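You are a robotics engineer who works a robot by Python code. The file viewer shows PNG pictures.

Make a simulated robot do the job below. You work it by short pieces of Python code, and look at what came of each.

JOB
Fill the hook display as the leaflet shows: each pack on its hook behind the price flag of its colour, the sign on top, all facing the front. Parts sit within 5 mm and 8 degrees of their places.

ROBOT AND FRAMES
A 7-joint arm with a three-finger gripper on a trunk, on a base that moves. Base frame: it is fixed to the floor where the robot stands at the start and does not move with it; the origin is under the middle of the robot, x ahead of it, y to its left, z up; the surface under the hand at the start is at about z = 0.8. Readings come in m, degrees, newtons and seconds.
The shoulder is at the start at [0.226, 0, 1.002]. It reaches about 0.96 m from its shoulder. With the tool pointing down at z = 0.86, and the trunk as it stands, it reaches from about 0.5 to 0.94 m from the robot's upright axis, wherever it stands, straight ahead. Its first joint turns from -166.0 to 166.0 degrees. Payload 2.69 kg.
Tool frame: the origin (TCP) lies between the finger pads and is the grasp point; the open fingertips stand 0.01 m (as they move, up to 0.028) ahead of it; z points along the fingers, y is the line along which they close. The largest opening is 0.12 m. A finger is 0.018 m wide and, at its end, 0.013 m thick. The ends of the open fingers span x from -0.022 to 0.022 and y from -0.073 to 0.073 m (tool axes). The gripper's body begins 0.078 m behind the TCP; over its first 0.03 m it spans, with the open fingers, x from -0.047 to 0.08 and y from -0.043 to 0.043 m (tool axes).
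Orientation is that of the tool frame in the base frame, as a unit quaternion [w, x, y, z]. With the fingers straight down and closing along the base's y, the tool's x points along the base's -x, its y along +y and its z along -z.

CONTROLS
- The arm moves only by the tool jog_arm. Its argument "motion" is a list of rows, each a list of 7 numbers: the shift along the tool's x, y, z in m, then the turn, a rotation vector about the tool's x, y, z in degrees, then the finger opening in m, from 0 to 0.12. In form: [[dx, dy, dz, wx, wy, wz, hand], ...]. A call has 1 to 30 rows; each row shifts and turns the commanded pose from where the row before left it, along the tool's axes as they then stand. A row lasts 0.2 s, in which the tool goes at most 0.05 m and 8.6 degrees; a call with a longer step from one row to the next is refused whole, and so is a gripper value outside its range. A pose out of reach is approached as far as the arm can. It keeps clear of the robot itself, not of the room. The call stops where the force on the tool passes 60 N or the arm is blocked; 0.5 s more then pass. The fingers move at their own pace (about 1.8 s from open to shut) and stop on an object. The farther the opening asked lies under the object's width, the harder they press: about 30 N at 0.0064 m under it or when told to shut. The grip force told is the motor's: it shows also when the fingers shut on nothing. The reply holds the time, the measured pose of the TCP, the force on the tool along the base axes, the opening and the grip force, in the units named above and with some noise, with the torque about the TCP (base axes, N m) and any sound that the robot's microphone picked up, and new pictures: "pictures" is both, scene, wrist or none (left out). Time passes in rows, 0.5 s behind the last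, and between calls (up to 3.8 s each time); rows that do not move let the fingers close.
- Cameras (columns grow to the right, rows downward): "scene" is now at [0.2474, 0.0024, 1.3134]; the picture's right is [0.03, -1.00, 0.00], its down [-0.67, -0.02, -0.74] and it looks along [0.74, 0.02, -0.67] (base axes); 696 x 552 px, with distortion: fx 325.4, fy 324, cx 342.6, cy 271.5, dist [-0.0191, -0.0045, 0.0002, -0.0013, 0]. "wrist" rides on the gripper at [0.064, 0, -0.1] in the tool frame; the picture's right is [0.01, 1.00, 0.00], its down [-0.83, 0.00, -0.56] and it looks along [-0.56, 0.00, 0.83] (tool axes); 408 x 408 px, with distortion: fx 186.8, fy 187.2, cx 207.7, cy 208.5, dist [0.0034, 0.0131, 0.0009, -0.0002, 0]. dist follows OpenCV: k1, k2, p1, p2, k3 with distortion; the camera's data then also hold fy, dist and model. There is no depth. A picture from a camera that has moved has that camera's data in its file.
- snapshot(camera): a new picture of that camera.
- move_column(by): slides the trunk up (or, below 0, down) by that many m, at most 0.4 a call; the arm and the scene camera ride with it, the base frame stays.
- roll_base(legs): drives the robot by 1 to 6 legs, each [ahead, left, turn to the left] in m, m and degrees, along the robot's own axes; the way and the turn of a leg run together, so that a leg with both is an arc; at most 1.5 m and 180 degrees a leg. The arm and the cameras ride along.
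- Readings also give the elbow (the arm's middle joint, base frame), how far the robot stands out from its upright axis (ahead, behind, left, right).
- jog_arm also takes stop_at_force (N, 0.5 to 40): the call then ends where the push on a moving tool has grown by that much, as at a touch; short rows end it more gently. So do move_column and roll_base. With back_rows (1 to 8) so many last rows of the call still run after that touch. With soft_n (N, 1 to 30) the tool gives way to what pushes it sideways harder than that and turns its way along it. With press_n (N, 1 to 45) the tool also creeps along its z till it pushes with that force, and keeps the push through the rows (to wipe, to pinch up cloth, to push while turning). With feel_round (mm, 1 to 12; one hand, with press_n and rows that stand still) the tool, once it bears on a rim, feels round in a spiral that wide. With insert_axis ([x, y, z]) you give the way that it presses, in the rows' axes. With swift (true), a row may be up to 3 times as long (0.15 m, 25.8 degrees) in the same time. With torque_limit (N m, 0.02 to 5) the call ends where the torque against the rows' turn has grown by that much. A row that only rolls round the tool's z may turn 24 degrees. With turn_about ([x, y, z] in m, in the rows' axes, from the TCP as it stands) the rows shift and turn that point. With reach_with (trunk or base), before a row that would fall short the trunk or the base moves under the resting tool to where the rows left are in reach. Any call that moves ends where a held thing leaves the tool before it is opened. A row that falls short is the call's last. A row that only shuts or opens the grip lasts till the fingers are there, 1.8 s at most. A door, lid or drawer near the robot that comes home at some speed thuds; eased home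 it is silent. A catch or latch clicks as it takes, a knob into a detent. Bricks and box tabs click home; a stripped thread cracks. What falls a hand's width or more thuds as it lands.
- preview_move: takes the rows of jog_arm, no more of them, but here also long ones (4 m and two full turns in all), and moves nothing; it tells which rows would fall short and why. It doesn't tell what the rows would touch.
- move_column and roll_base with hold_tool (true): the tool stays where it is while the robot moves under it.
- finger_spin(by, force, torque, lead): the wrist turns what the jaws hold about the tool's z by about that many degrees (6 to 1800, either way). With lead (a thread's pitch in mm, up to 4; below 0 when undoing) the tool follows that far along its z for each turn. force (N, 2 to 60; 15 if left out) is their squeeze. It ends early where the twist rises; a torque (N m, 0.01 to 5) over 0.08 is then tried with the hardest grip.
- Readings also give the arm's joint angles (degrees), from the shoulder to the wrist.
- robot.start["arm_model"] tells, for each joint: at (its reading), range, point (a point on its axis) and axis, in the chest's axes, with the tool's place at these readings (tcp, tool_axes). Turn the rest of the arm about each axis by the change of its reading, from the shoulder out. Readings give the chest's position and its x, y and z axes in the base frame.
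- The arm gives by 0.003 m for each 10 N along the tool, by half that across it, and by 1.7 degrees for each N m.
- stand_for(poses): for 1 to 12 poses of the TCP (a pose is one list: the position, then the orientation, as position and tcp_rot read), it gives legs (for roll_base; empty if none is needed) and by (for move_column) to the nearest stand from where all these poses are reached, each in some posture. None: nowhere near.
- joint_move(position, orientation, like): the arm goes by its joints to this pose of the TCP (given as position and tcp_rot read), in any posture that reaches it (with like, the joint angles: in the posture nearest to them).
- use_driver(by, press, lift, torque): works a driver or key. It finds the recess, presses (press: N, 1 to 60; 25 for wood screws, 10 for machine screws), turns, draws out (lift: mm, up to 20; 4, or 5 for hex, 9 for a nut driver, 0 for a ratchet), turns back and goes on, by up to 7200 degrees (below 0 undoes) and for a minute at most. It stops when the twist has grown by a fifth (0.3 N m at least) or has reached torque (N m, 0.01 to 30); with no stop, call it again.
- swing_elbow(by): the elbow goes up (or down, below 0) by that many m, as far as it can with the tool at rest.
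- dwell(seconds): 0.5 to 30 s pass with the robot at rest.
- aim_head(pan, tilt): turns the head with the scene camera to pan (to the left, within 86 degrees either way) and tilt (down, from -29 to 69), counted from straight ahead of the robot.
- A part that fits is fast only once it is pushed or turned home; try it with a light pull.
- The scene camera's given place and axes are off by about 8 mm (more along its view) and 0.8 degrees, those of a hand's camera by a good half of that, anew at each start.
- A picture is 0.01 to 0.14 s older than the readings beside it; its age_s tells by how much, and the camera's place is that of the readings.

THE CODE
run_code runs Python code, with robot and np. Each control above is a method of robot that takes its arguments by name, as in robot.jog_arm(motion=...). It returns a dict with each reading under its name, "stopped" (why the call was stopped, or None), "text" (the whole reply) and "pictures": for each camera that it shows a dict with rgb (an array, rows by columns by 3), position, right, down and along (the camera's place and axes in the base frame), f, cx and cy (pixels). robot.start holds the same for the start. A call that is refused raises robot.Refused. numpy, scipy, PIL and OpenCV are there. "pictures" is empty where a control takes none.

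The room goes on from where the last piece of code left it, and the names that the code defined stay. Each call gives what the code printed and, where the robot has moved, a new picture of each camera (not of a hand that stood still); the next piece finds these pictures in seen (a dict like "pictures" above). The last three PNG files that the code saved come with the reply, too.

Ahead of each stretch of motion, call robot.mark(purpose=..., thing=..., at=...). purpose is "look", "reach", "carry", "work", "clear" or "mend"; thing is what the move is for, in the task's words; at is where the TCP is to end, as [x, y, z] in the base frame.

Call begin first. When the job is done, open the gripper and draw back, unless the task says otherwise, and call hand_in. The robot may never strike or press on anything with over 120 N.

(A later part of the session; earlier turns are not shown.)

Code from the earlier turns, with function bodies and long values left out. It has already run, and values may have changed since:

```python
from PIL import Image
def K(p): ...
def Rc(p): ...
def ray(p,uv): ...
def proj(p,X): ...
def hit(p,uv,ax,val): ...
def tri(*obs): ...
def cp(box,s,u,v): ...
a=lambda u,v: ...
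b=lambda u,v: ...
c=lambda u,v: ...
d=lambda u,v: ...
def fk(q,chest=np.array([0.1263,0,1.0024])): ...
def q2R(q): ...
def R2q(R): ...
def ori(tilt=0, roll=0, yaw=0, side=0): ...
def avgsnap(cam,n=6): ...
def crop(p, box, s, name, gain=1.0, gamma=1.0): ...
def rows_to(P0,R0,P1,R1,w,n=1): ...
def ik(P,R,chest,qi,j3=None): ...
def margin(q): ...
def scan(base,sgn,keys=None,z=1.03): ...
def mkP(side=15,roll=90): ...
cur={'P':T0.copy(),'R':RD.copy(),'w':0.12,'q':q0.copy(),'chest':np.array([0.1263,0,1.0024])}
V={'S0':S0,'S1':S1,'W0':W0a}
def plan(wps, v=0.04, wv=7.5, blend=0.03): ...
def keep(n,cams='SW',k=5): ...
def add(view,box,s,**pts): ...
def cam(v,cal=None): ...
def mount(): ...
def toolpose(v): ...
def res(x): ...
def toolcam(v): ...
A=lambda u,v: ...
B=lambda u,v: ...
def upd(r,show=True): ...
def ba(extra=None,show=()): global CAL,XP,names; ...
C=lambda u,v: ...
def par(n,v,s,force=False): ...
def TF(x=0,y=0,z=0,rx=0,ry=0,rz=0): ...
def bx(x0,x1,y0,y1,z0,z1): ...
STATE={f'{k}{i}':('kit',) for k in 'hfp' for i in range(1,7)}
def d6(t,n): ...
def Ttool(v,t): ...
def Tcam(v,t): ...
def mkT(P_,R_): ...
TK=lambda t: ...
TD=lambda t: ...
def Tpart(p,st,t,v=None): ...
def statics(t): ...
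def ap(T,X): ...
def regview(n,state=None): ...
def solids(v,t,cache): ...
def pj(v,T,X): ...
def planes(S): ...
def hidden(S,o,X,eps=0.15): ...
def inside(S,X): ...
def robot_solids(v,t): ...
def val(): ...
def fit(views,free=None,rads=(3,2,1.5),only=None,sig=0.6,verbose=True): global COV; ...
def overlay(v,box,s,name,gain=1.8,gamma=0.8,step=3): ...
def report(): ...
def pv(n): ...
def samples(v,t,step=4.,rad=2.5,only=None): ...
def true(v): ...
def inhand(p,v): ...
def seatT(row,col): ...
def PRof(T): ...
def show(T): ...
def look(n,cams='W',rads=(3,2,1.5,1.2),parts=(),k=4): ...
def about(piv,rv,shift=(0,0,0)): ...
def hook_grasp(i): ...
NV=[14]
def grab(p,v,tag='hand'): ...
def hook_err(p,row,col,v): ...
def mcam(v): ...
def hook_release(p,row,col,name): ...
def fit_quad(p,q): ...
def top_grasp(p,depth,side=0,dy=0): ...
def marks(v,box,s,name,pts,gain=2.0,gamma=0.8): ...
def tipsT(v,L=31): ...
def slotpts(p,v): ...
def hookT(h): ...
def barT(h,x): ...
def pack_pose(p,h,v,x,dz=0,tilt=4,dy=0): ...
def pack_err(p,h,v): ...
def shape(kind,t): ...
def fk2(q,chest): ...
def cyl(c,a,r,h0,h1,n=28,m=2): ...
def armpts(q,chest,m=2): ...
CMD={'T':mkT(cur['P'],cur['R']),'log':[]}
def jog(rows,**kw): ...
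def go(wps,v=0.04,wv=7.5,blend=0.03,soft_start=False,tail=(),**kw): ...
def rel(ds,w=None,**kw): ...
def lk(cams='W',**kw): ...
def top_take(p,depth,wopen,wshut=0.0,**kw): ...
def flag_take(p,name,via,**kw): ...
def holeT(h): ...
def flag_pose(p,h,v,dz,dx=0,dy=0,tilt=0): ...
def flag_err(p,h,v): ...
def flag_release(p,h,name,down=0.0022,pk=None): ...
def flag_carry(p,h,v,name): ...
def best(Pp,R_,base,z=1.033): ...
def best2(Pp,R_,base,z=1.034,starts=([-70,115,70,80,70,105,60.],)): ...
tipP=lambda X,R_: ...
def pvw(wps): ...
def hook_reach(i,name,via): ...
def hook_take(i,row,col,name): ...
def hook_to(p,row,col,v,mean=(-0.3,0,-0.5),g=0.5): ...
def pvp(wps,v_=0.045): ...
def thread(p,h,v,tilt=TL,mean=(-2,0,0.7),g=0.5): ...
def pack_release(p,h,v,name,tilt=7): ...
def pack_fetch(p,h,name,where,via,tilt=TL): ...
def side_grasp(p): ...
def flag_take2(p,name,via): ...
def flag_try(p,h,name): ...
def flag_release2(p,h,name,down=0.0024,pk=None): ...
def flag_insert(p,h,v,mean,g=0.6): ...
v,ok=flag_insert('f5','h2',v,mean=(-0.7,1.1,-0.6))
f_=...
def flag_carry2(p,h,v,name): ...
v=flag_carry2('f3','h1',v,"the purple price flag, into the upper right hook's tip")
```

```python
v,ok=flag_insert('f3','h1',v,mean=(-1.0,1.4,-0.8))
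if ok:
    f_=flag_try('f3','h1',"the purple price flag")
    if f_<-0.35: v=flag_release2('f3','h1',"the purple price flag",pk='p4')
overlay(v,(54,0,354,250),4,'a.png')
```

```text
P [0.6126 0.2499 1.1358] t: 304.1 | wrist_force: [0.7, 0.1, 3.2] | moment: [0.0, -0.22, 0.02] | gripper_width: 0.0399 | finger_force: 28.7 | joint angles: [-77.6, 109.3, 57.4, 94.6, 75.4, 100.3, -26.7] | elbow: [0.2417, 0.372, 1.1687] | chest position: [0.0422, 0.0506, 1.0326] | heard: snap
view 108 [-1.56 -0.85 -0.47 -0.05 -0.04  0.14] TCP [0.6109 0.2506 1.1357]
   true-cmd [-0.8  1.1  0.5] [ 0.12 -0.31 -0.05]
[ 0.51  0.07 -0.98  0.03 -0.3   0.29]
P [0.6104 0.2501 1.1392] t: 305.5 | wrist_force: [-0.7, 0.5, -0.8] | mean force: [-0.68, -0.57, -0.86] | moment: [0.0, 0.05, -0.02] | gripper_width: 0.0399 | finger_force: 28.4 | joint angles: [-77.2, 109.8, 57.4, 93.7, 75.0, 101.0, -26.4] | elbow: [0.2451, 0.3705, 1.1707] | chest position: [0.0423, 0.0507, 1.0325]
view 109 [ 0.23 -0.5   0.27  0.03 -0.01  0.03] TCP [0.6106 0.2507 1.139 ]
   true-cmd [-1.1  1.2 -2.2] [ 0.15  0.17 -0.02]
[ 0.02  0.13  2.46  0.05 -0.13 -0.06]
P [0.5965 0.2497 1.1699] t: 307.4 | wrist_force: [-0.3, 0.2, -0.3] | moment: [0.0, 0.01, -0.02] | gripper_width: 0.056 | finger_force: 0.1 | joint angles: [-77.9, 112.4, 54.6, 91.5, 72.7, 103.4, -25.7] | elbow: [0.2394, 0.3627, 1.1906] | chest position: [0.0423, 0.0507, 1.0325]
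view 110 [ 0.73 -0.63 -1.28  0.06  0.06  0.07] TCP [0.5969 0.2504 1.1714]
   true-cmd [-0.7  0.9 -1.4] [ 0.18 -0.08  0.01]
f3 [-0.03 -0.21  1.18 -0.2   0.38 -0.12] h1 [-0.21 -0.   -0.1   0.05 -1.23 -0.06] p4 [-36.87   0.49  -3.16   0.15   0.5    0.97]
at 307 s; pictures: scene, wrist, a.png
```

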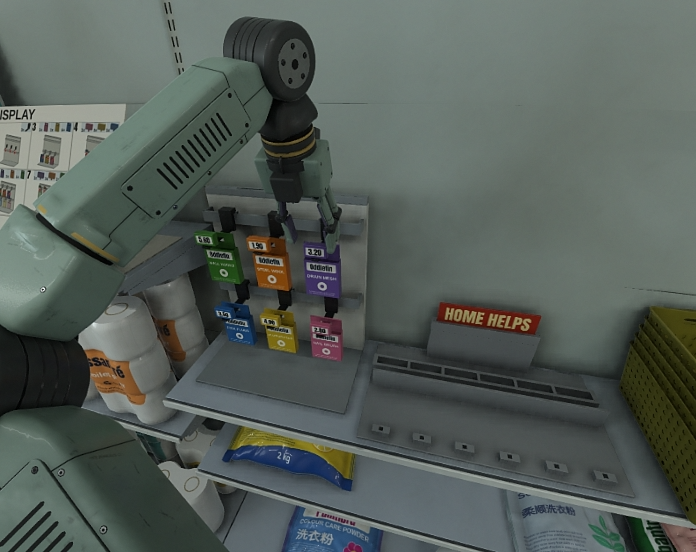

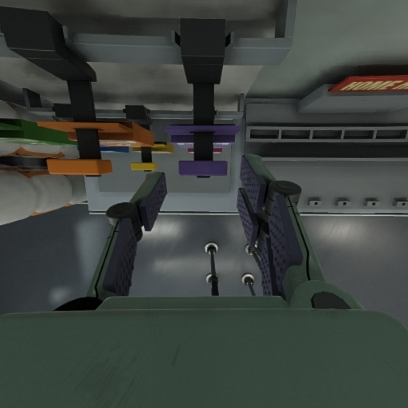

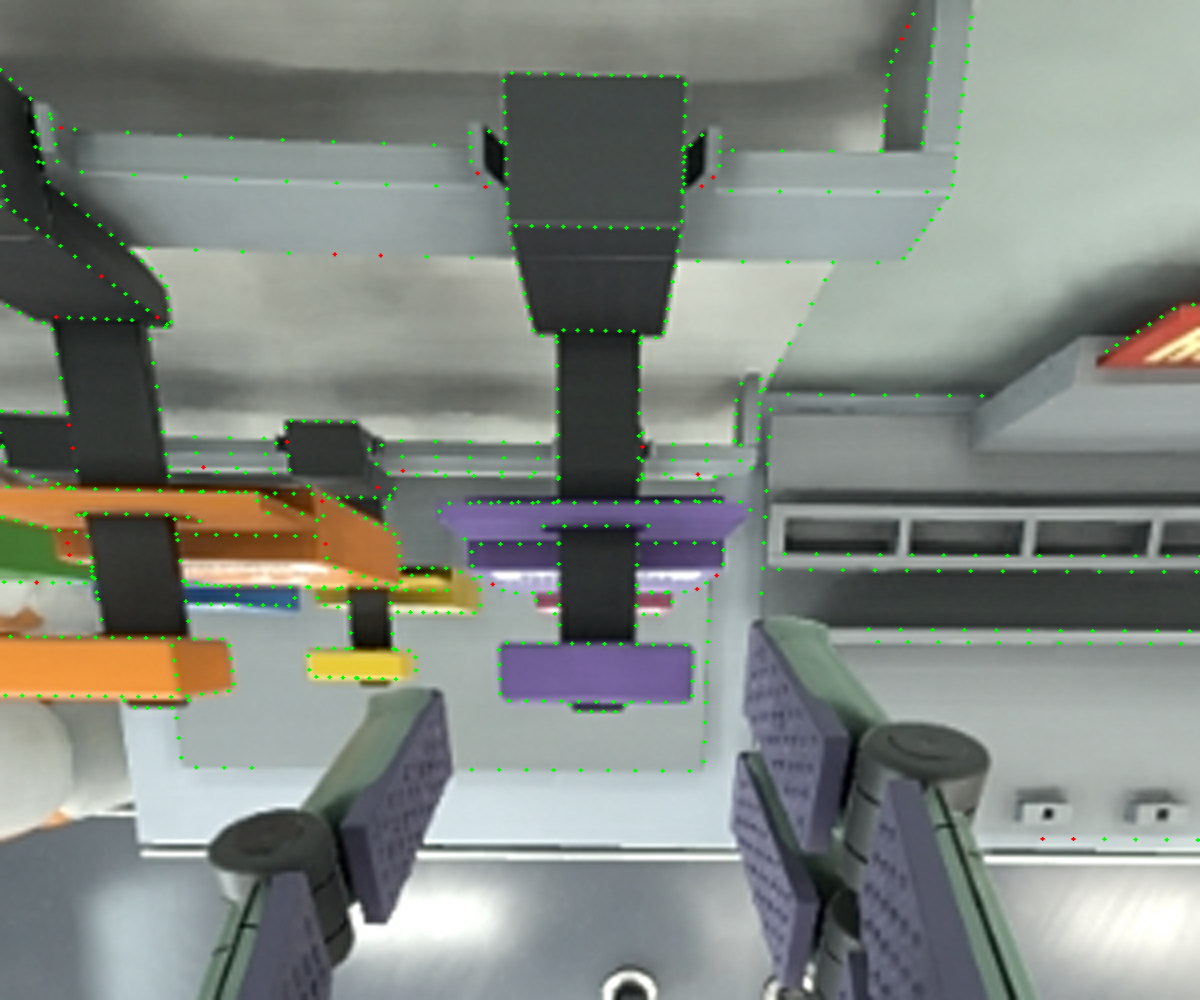

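```python
Image.fromarray(np.hstack([crop(V['W91'],(0,70,115,305),5,None,2.2,.8),crop(V['W81'],(0,45,115,280),5,None,2.2,.8)])).save('a.png')
Image.fromarray(np.hstack([crop(V['W25'],(95,140,175,270),8,None,2.2,.8),crop(V['W26'],(110,130,190,260),8,None,2.2,.8)])).save('b.png')
crop(V['W2'],(0,15,130,270),5,'c.png',2.2,.8)
```

```text
at 307 s; pictures: a.png, b.png, c.png
```

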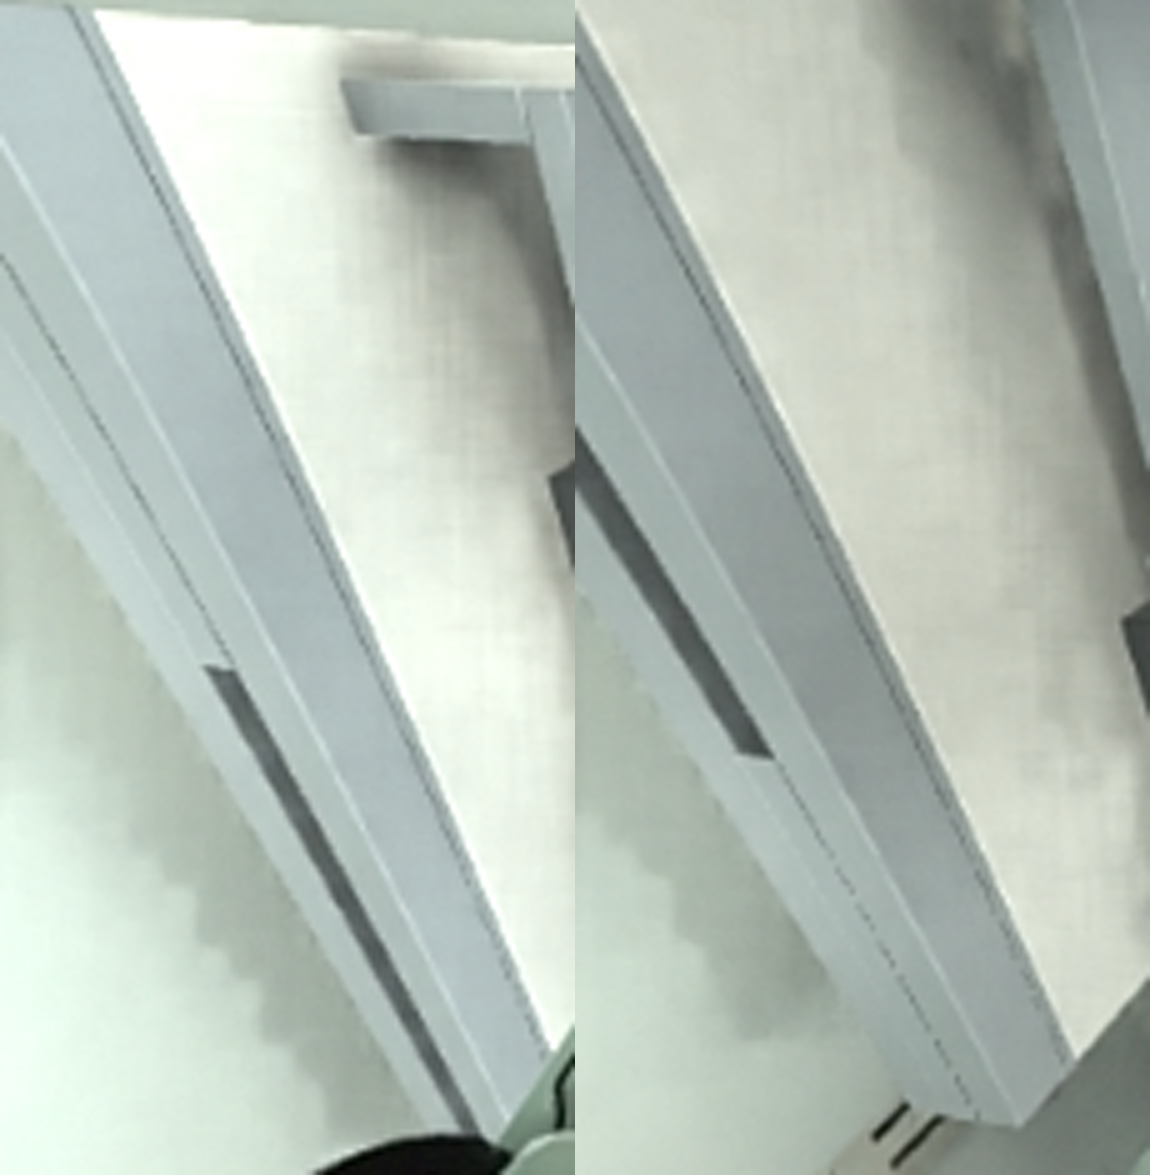

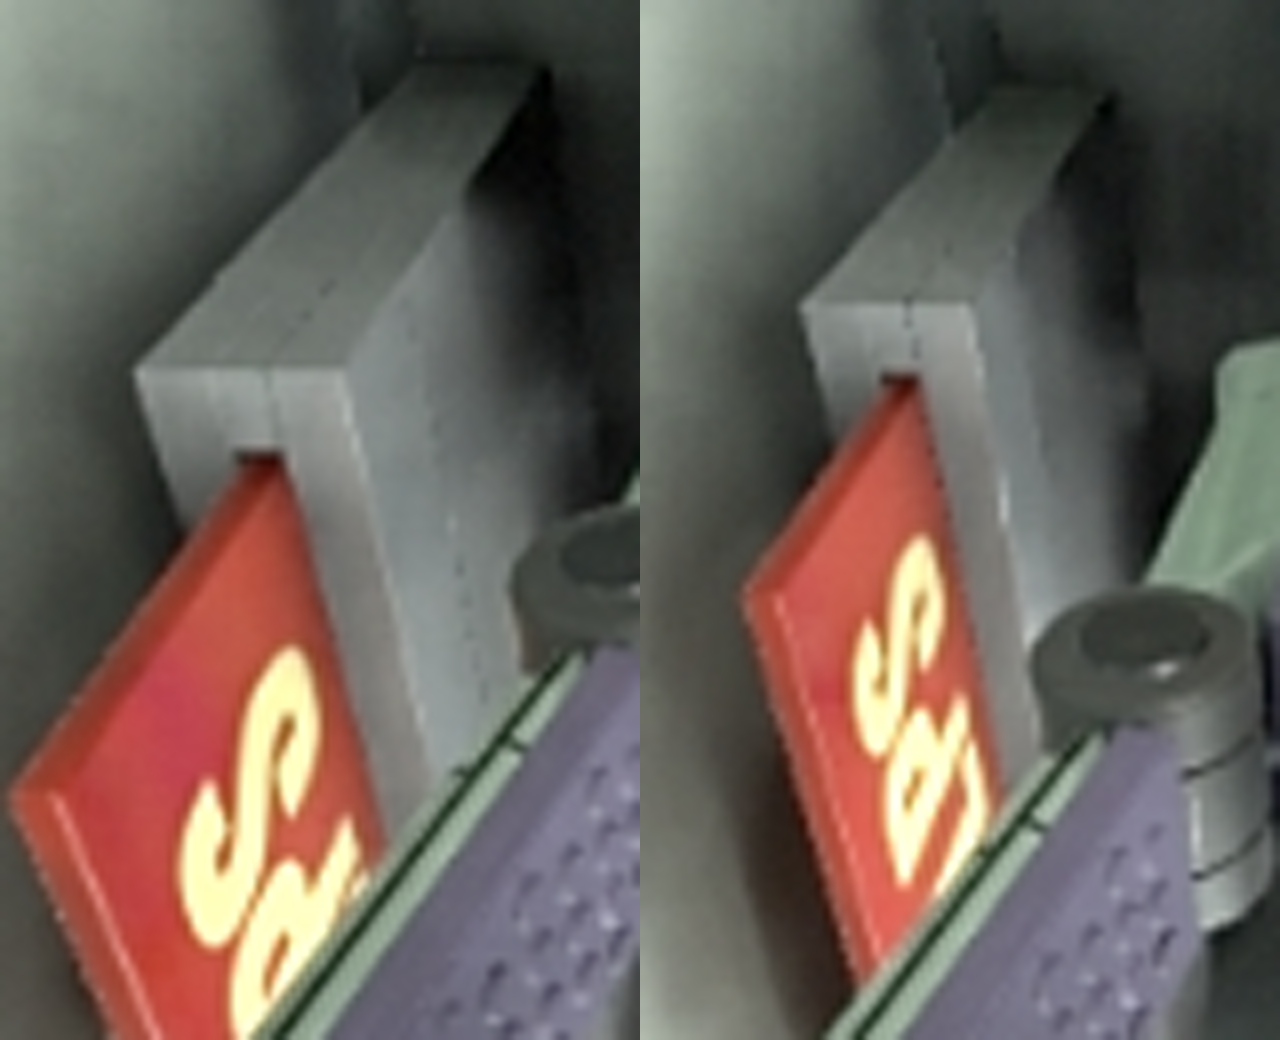

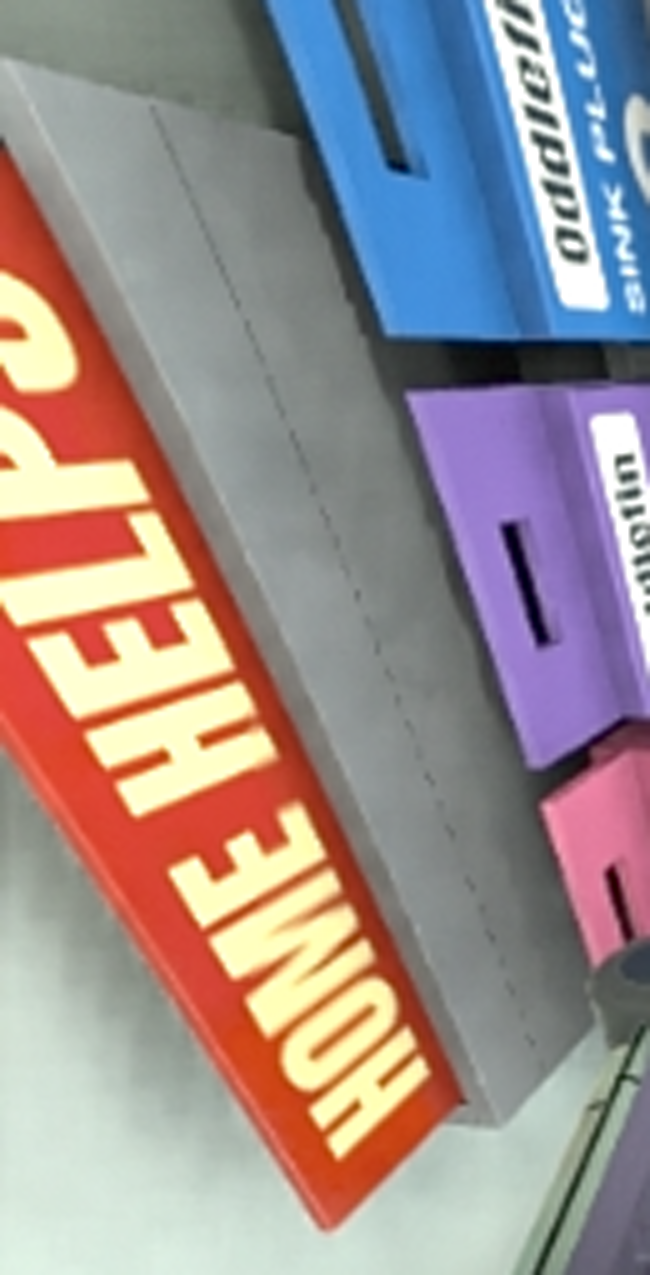

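```python
def inframe(v,T):
    q=dict(V[v]);Tc=np.linalg.inv(T)@Tcam(v,val());q['position']=Tc[:3,3];q['right'],q['down'],q['along']=Tc[:3,:3].T;return q
t=val();a91=inframe('W91',TD(t));a81=inframe('W81',TD(t));A=lambda u,v_:cp((0,70),5,u,v_);B=lambda u,v_:cp((0,45),5,u-575,v_)
s3=inframe('S3',TD(t))
print('slot R',tri((a91,A(221,668)),(s3,cp((0,110),6,1018,90))),'slot L',tri((a81,B(756,756)),(s3,cp((0,110),6,215,115))))
for z in (1179,1181,1183):
    print(z,[hit(a91,A(*u),2,z).round(1) for u in [(204,665),(238,671),(250,620),(100,335),(500,1110),(130,620)]],[hit(a81,B(*u),2,z).round(1) for u in [(737,753),(776,759),(1020,1127),(915,1105)]])
print('front edge x=0',hit(a91,A(250,620),0,0),hit(a81,B(1020,1127),0,0),'seam',hit(a91,A(245,375),0,0),hit(a81,B(745,380),0,0),'bottom',hit(a91,A(258,375),0,0))
k2=inframe('W2',TK(t));k25=inframe('W25',TK(t));k26=inframe('W26',TK(t));C=lambda u,v_:cp((0,15),5,u,v_);E=lambda u,v_:cp((95,140),8,u,v_);F=lambda u,v_:cp((110,130),8,u-640,v_)
X,e=tri((k2,C(12,62)),(k25,E(343,370)),(k26,F(974,304)),(inframe('S92',TK(t)),cp((230,160),3,931,532)));print('holder corner',X,e)
print('seam',hit(k2,C(152,107),0,X[0]),hit(k2,C(350,585),0,X[0]),hit(k2,C(543,1070),0,X[0]),hit(k2,C(497,1128),0,X[0]))
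print([hit(k25,E(*u),2,X[2]).round(1) for u in [(135,368),(236,452),(283,453)]],tri((k25,E(12,795)),(k26,F(742,592))),tri((k25,E(55,795)),(k26,F(776,593))),t['sx'],t['sz'])
print('wall',hit(inframe('W24',TK(t)),cp((0,0),3,362,10),2,800))
```

```text
slot R (array([   7.9616, -101.8112, 1181.2808]), [array([-0.3, -0.3]), array([-0.2,  0. ])]) slot L (array([  10.7292,  101.0334, 1180.4281]), [array([-0.2, -0. ]), array([-0.,  0.])])
1179 [array([  13.7,  -99.9, 1179. ]), array([   8.8,  -99.6, 1179. ]), array([   2.8, -108. , 1179. ]), array([   2.6, -141.9, 1179. ]), array([   2.3,   -3.9, 1179. ]), array([  21.2, -105.7, 1179. ])] [array([  15.4,  101.9, 1179. ]), array([  10. ,  102.2, 1179. ]), array([   3. ,  172.5, 1179. ]), array([  21.9,  170.8, 1179. ])]
1181 [array([  10.7, -101.5, 1181. ]), array([   5.9, -101.2, 1181. ]), array([   0. , -109.4, 1181. ]), array([  -0.1, -142.5, 1181. ]), array([  -0.5,   -7.8, 1181. ]), array([  18. , -107.2, 1181. ])] [array([  12.3,  100.5, 1181. ]), array([   7.1,  100.8, 1181. ]), array([   0.2,  169.3, 1181. ]), array([  18.7,  167.7, 1181. ])]
1183 [array([   7.7, -103.1, 1183. ]), array([   3.1, -102.8, 1183. ]), array([  -2.7, -110.8, 1183. ]), array([  -2.8, -143.1, 1183. ]), array([  -3.2,  -11.7, 1183. ]), array([  14.9, -108.6, 1183. ])] [array([   9.3,   99. , 1183. ]), array([   4.2,   99.3, 1183. ]), array([  -2.5,  166.2, 1183. ]), array([  15.5,  164.7, 1183. ])]
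front edge x=0 [   0.     -109.3841 1181.0248] [   0.      169.0926 1181.1594] seam [   0.     -135.4868 1168.2628] [   0.       59.7287 1168.7154] bottom [   0.     -135.1146 1166.7274]
holder corner [ 111.038  -109.8008  906.2872] [array([-1.1, -0.9]), array([0. , 1.1]), array([-1. ,  0.6]), array([0.3, 0.8])]
seam [ 111.038  -108.7027  884.5786] [111.038  -32.9654 885.2993] [111.038  106.4735 884.417 ] [111.038  108.2696 908.1297]
[array([ 130.5, -111. ,  906.3]), array([ 123.2, -101.8,  906.3]), array([ 118.6, -101.6,  906.3])] (array([ 122.1389, -100.5489,  954.436 ]), [array([0.2, 0.1]), array([-0.1, -0.1])]) (array([ 119.0095, -100.4722,  954.4571]), [array([0.3, 0.2]), array([-0.2, -0.1])]) 121.09612299223846 953.8492777878071
wall [ 140.1023 -236.7398  800.    ]
at 307 s; pictures: none, as the robot has not moved
```

```python
def vplane(v,u1,u2):
    c_=mcam(v);o,d1=ray(c_,u1);_,d2=ray(c_,u2);return o,d1,d2
L=[('S7',cp((0,0),2,452,290)),('S1',cp((0,0),2,595,390)),('S92',(200,160)),('W81',cp((0,45),5,905-575,1128))]
for v_,u in L:
    o,d_=ray(mcam(v_),u);print(v_,[(x,np.round(o+d_*(x-o[0])/d_[0],3)[1:]) for x in (0.78,0.8,0.82,0.85,0.88)])
Image.fromarray(np.hstack([crop(V['S7'],(190,0,250,170),6,None,1.8),crop(V['S1'],(260,40,320,210),6,None,1.8),crop(V['S110'],(155,10,215,180),6,None,1.8)])).save('a.png')
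crop(V['W77'],(0,0,408,300),3,'b.png',2.2,.7);crop(V['W37'],(0,0,200,150),6,'c.png',2.2,.7)
```

```text
S7 [(0.78, array([0.565, 1.18 ])), (0.8, array([0.585, 1.174])), (0.82, array([0.604, 1.169])), (0.85, array([0.633, 1.16 ])), (0.88, array([0.662, 1.152]))]
S1 [(0.78, array([0.566, 1.185])), (0.8, array([0.585, 1.179])), (0.82, array([0.603, 1.173])), (0.85, array([0.631, 1.164])), (0.88, array([0.659, 1.156]))]
S92 [(0.78, array([0.564, 1.222])), (0.8, array([0.579, 1.218])), (0.82, array([0.595, 1.213])), (0.85, array([0.618, 1.206])), (0.88, array([0.642, 1.199]))]
W81 [(0.78, array([0.561, 1.162])), (0.8, array([0.581, 1.15 ])), (0.82, array([0.601, 1.138])), (0.85, array([0.631, 1.12 ])), (0.88, array([0.661, 1.102]))]
at 307 s; pictures: a.png, b.png, c.png
```

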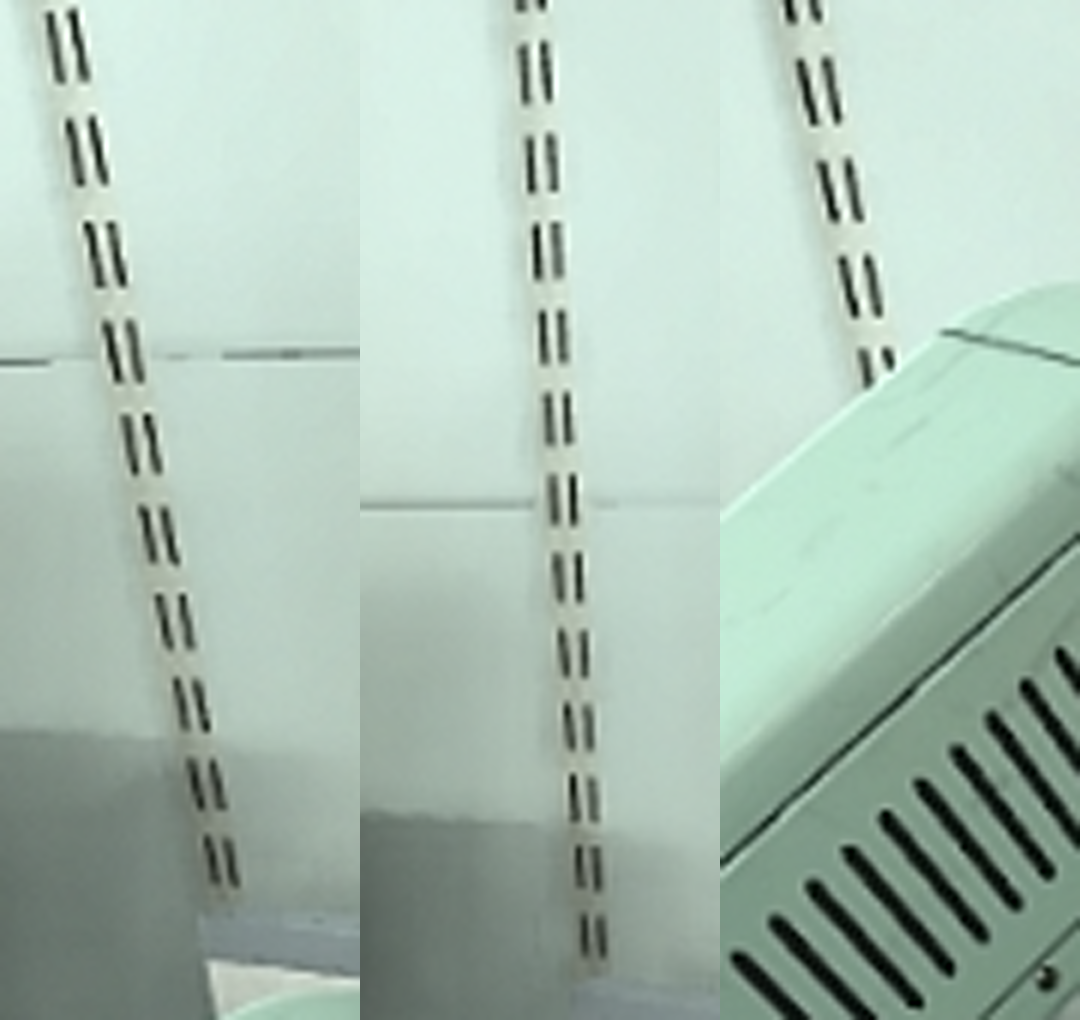

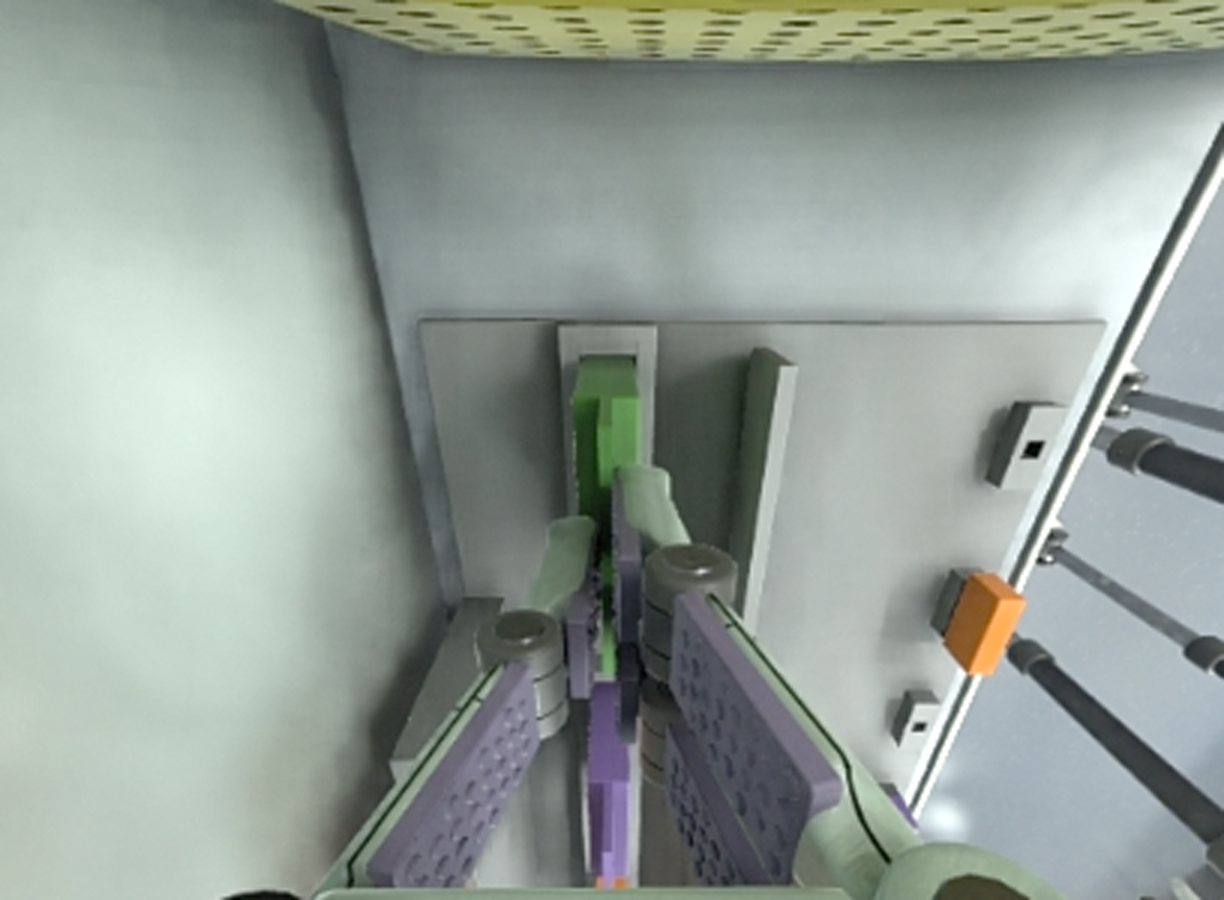

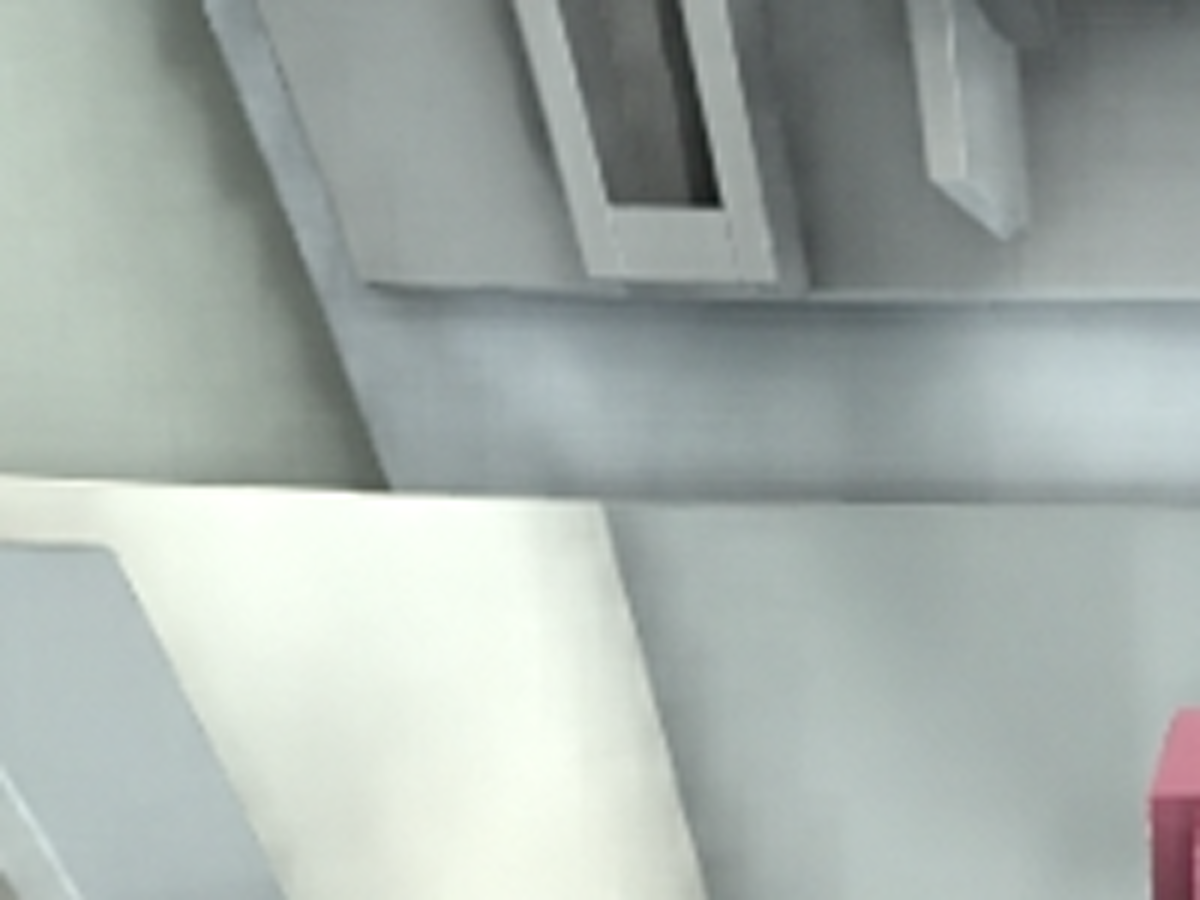

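```python
import inspect
print([ (k, np.round(V[k]['position'],3).tolist(), np.round(V[k]['along'],2).tolist()) for k in V if k[0]=='S'])
crop(V['S110'],(0,0,696,552),2,'a.png',1.3,0.85)
crop(V['S0'],(0,0,696,552),2,'b.png',1.3,0.85)
crop(V['S1'],(0,0,696,552),2,'c.png',1.3,0.85)
```

```text
[('S0', [0.247, 0.002, 1.313], [0.74, 0.02, -0.67]), ('S1', [0.239, 0.058, 1.342], [0.74, 0.52, -0.42]), ('S2', [0.249, 0.0, 1.317], [0.77, 0.0, -0.64]), ('S3', [0.249, 0.0, 1.316], [0.77, 0.0, -0.64]), ('S7', [0.245, 0.042, 1.328], [0.76, 0.36, -0.54]), ('S13', [0.245, 0.042, 1.328], [0.76, 0.36, -0.54]), ('S18', [0.244, 0.042, 1.329], [0.76, 0.36, -0.54]), ('S23', [0.245, 0.042, 1.357], [0.76, 0.36, -0.54]), ('S24', [0.245, 0.042, 1.357], [0.76, 0.36, -0.54]), ('S26', [0.245, 0.041, 1.357], [0.76, 0.36, -0.54]), ('S27', [0.245, 0.042, 1.359], [0.76, 0.36, -0.54]), ('S29', [0.244, 0.042, 1.359], [0.76, 0.36, -0.54]), ('S32', [0.245, 0.042, 1.358], [0.76, 0.36, -0.54]), ('S34', [0.244, 0.042, 1.358], [0.76, 0.36, -0.54]), ('S37', [0.245, 0.042, 1.358], [0.76, 0.36, -0.54]), ('S39', [0.244, 0.042, 1.358], [0.76, 0.36, -0.54]), ('S42', [0.245, 0.042, 1.358], [0.76, 0.36, -0.54]), ('S43', [0.245, 0.041, 1.358], [0.76, 0.36, -0.54]), ('S48', [0.244, 0.041, 1.358], [0.76, 0.36, -0.54]), ('S54', [0.245, 0.042, 1.359], [0.76, 0.36, -0.54]), ('S60', [0.245, 0.042, 1.359], [0.76, 0.36, -0.54]), ('S65', [0.245, 0.042, 1.358], [0.76, 0.36, -0.54]), ('S70', [0.245, 0.042, 1.359], [0.76, 0.36, -0.54]), ('S75', [0.245, 0.042, 1.359], [0.76, 0.36, -0.54]), ('S78', [0.245, 0.042, 1.359], [0.76, 0.36, -0.54]), ('S79', [0.245, 0.042, 1.359], [0.76, 0.36, -0.54]), ('S81', [0.245, 0.042, 1.359], [0.76, 0.36, -0.54]), ('S86', [0.245, 0.042, 1.36], [0.76, 0.36, -0.54]), ('S91', [0.245, 0.042, 1.359], [0.76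, 0.36, -0.54]), ('S92', [0.169, 0.078, 1.365], [0.84, 0.22, -0.5]), ('S98', [0.169, 0.077, 1.365], [0.84, 0.22, -0.5]), ('S104', [0.169, 0.077, 1.365], [0.84, 0.22, -0.5]), ('S110', [0.169, 0.077, 1.364], [0.84, 0.22, -0.5])]
at 307 s; pictures: a.png, b.png, c.png
```

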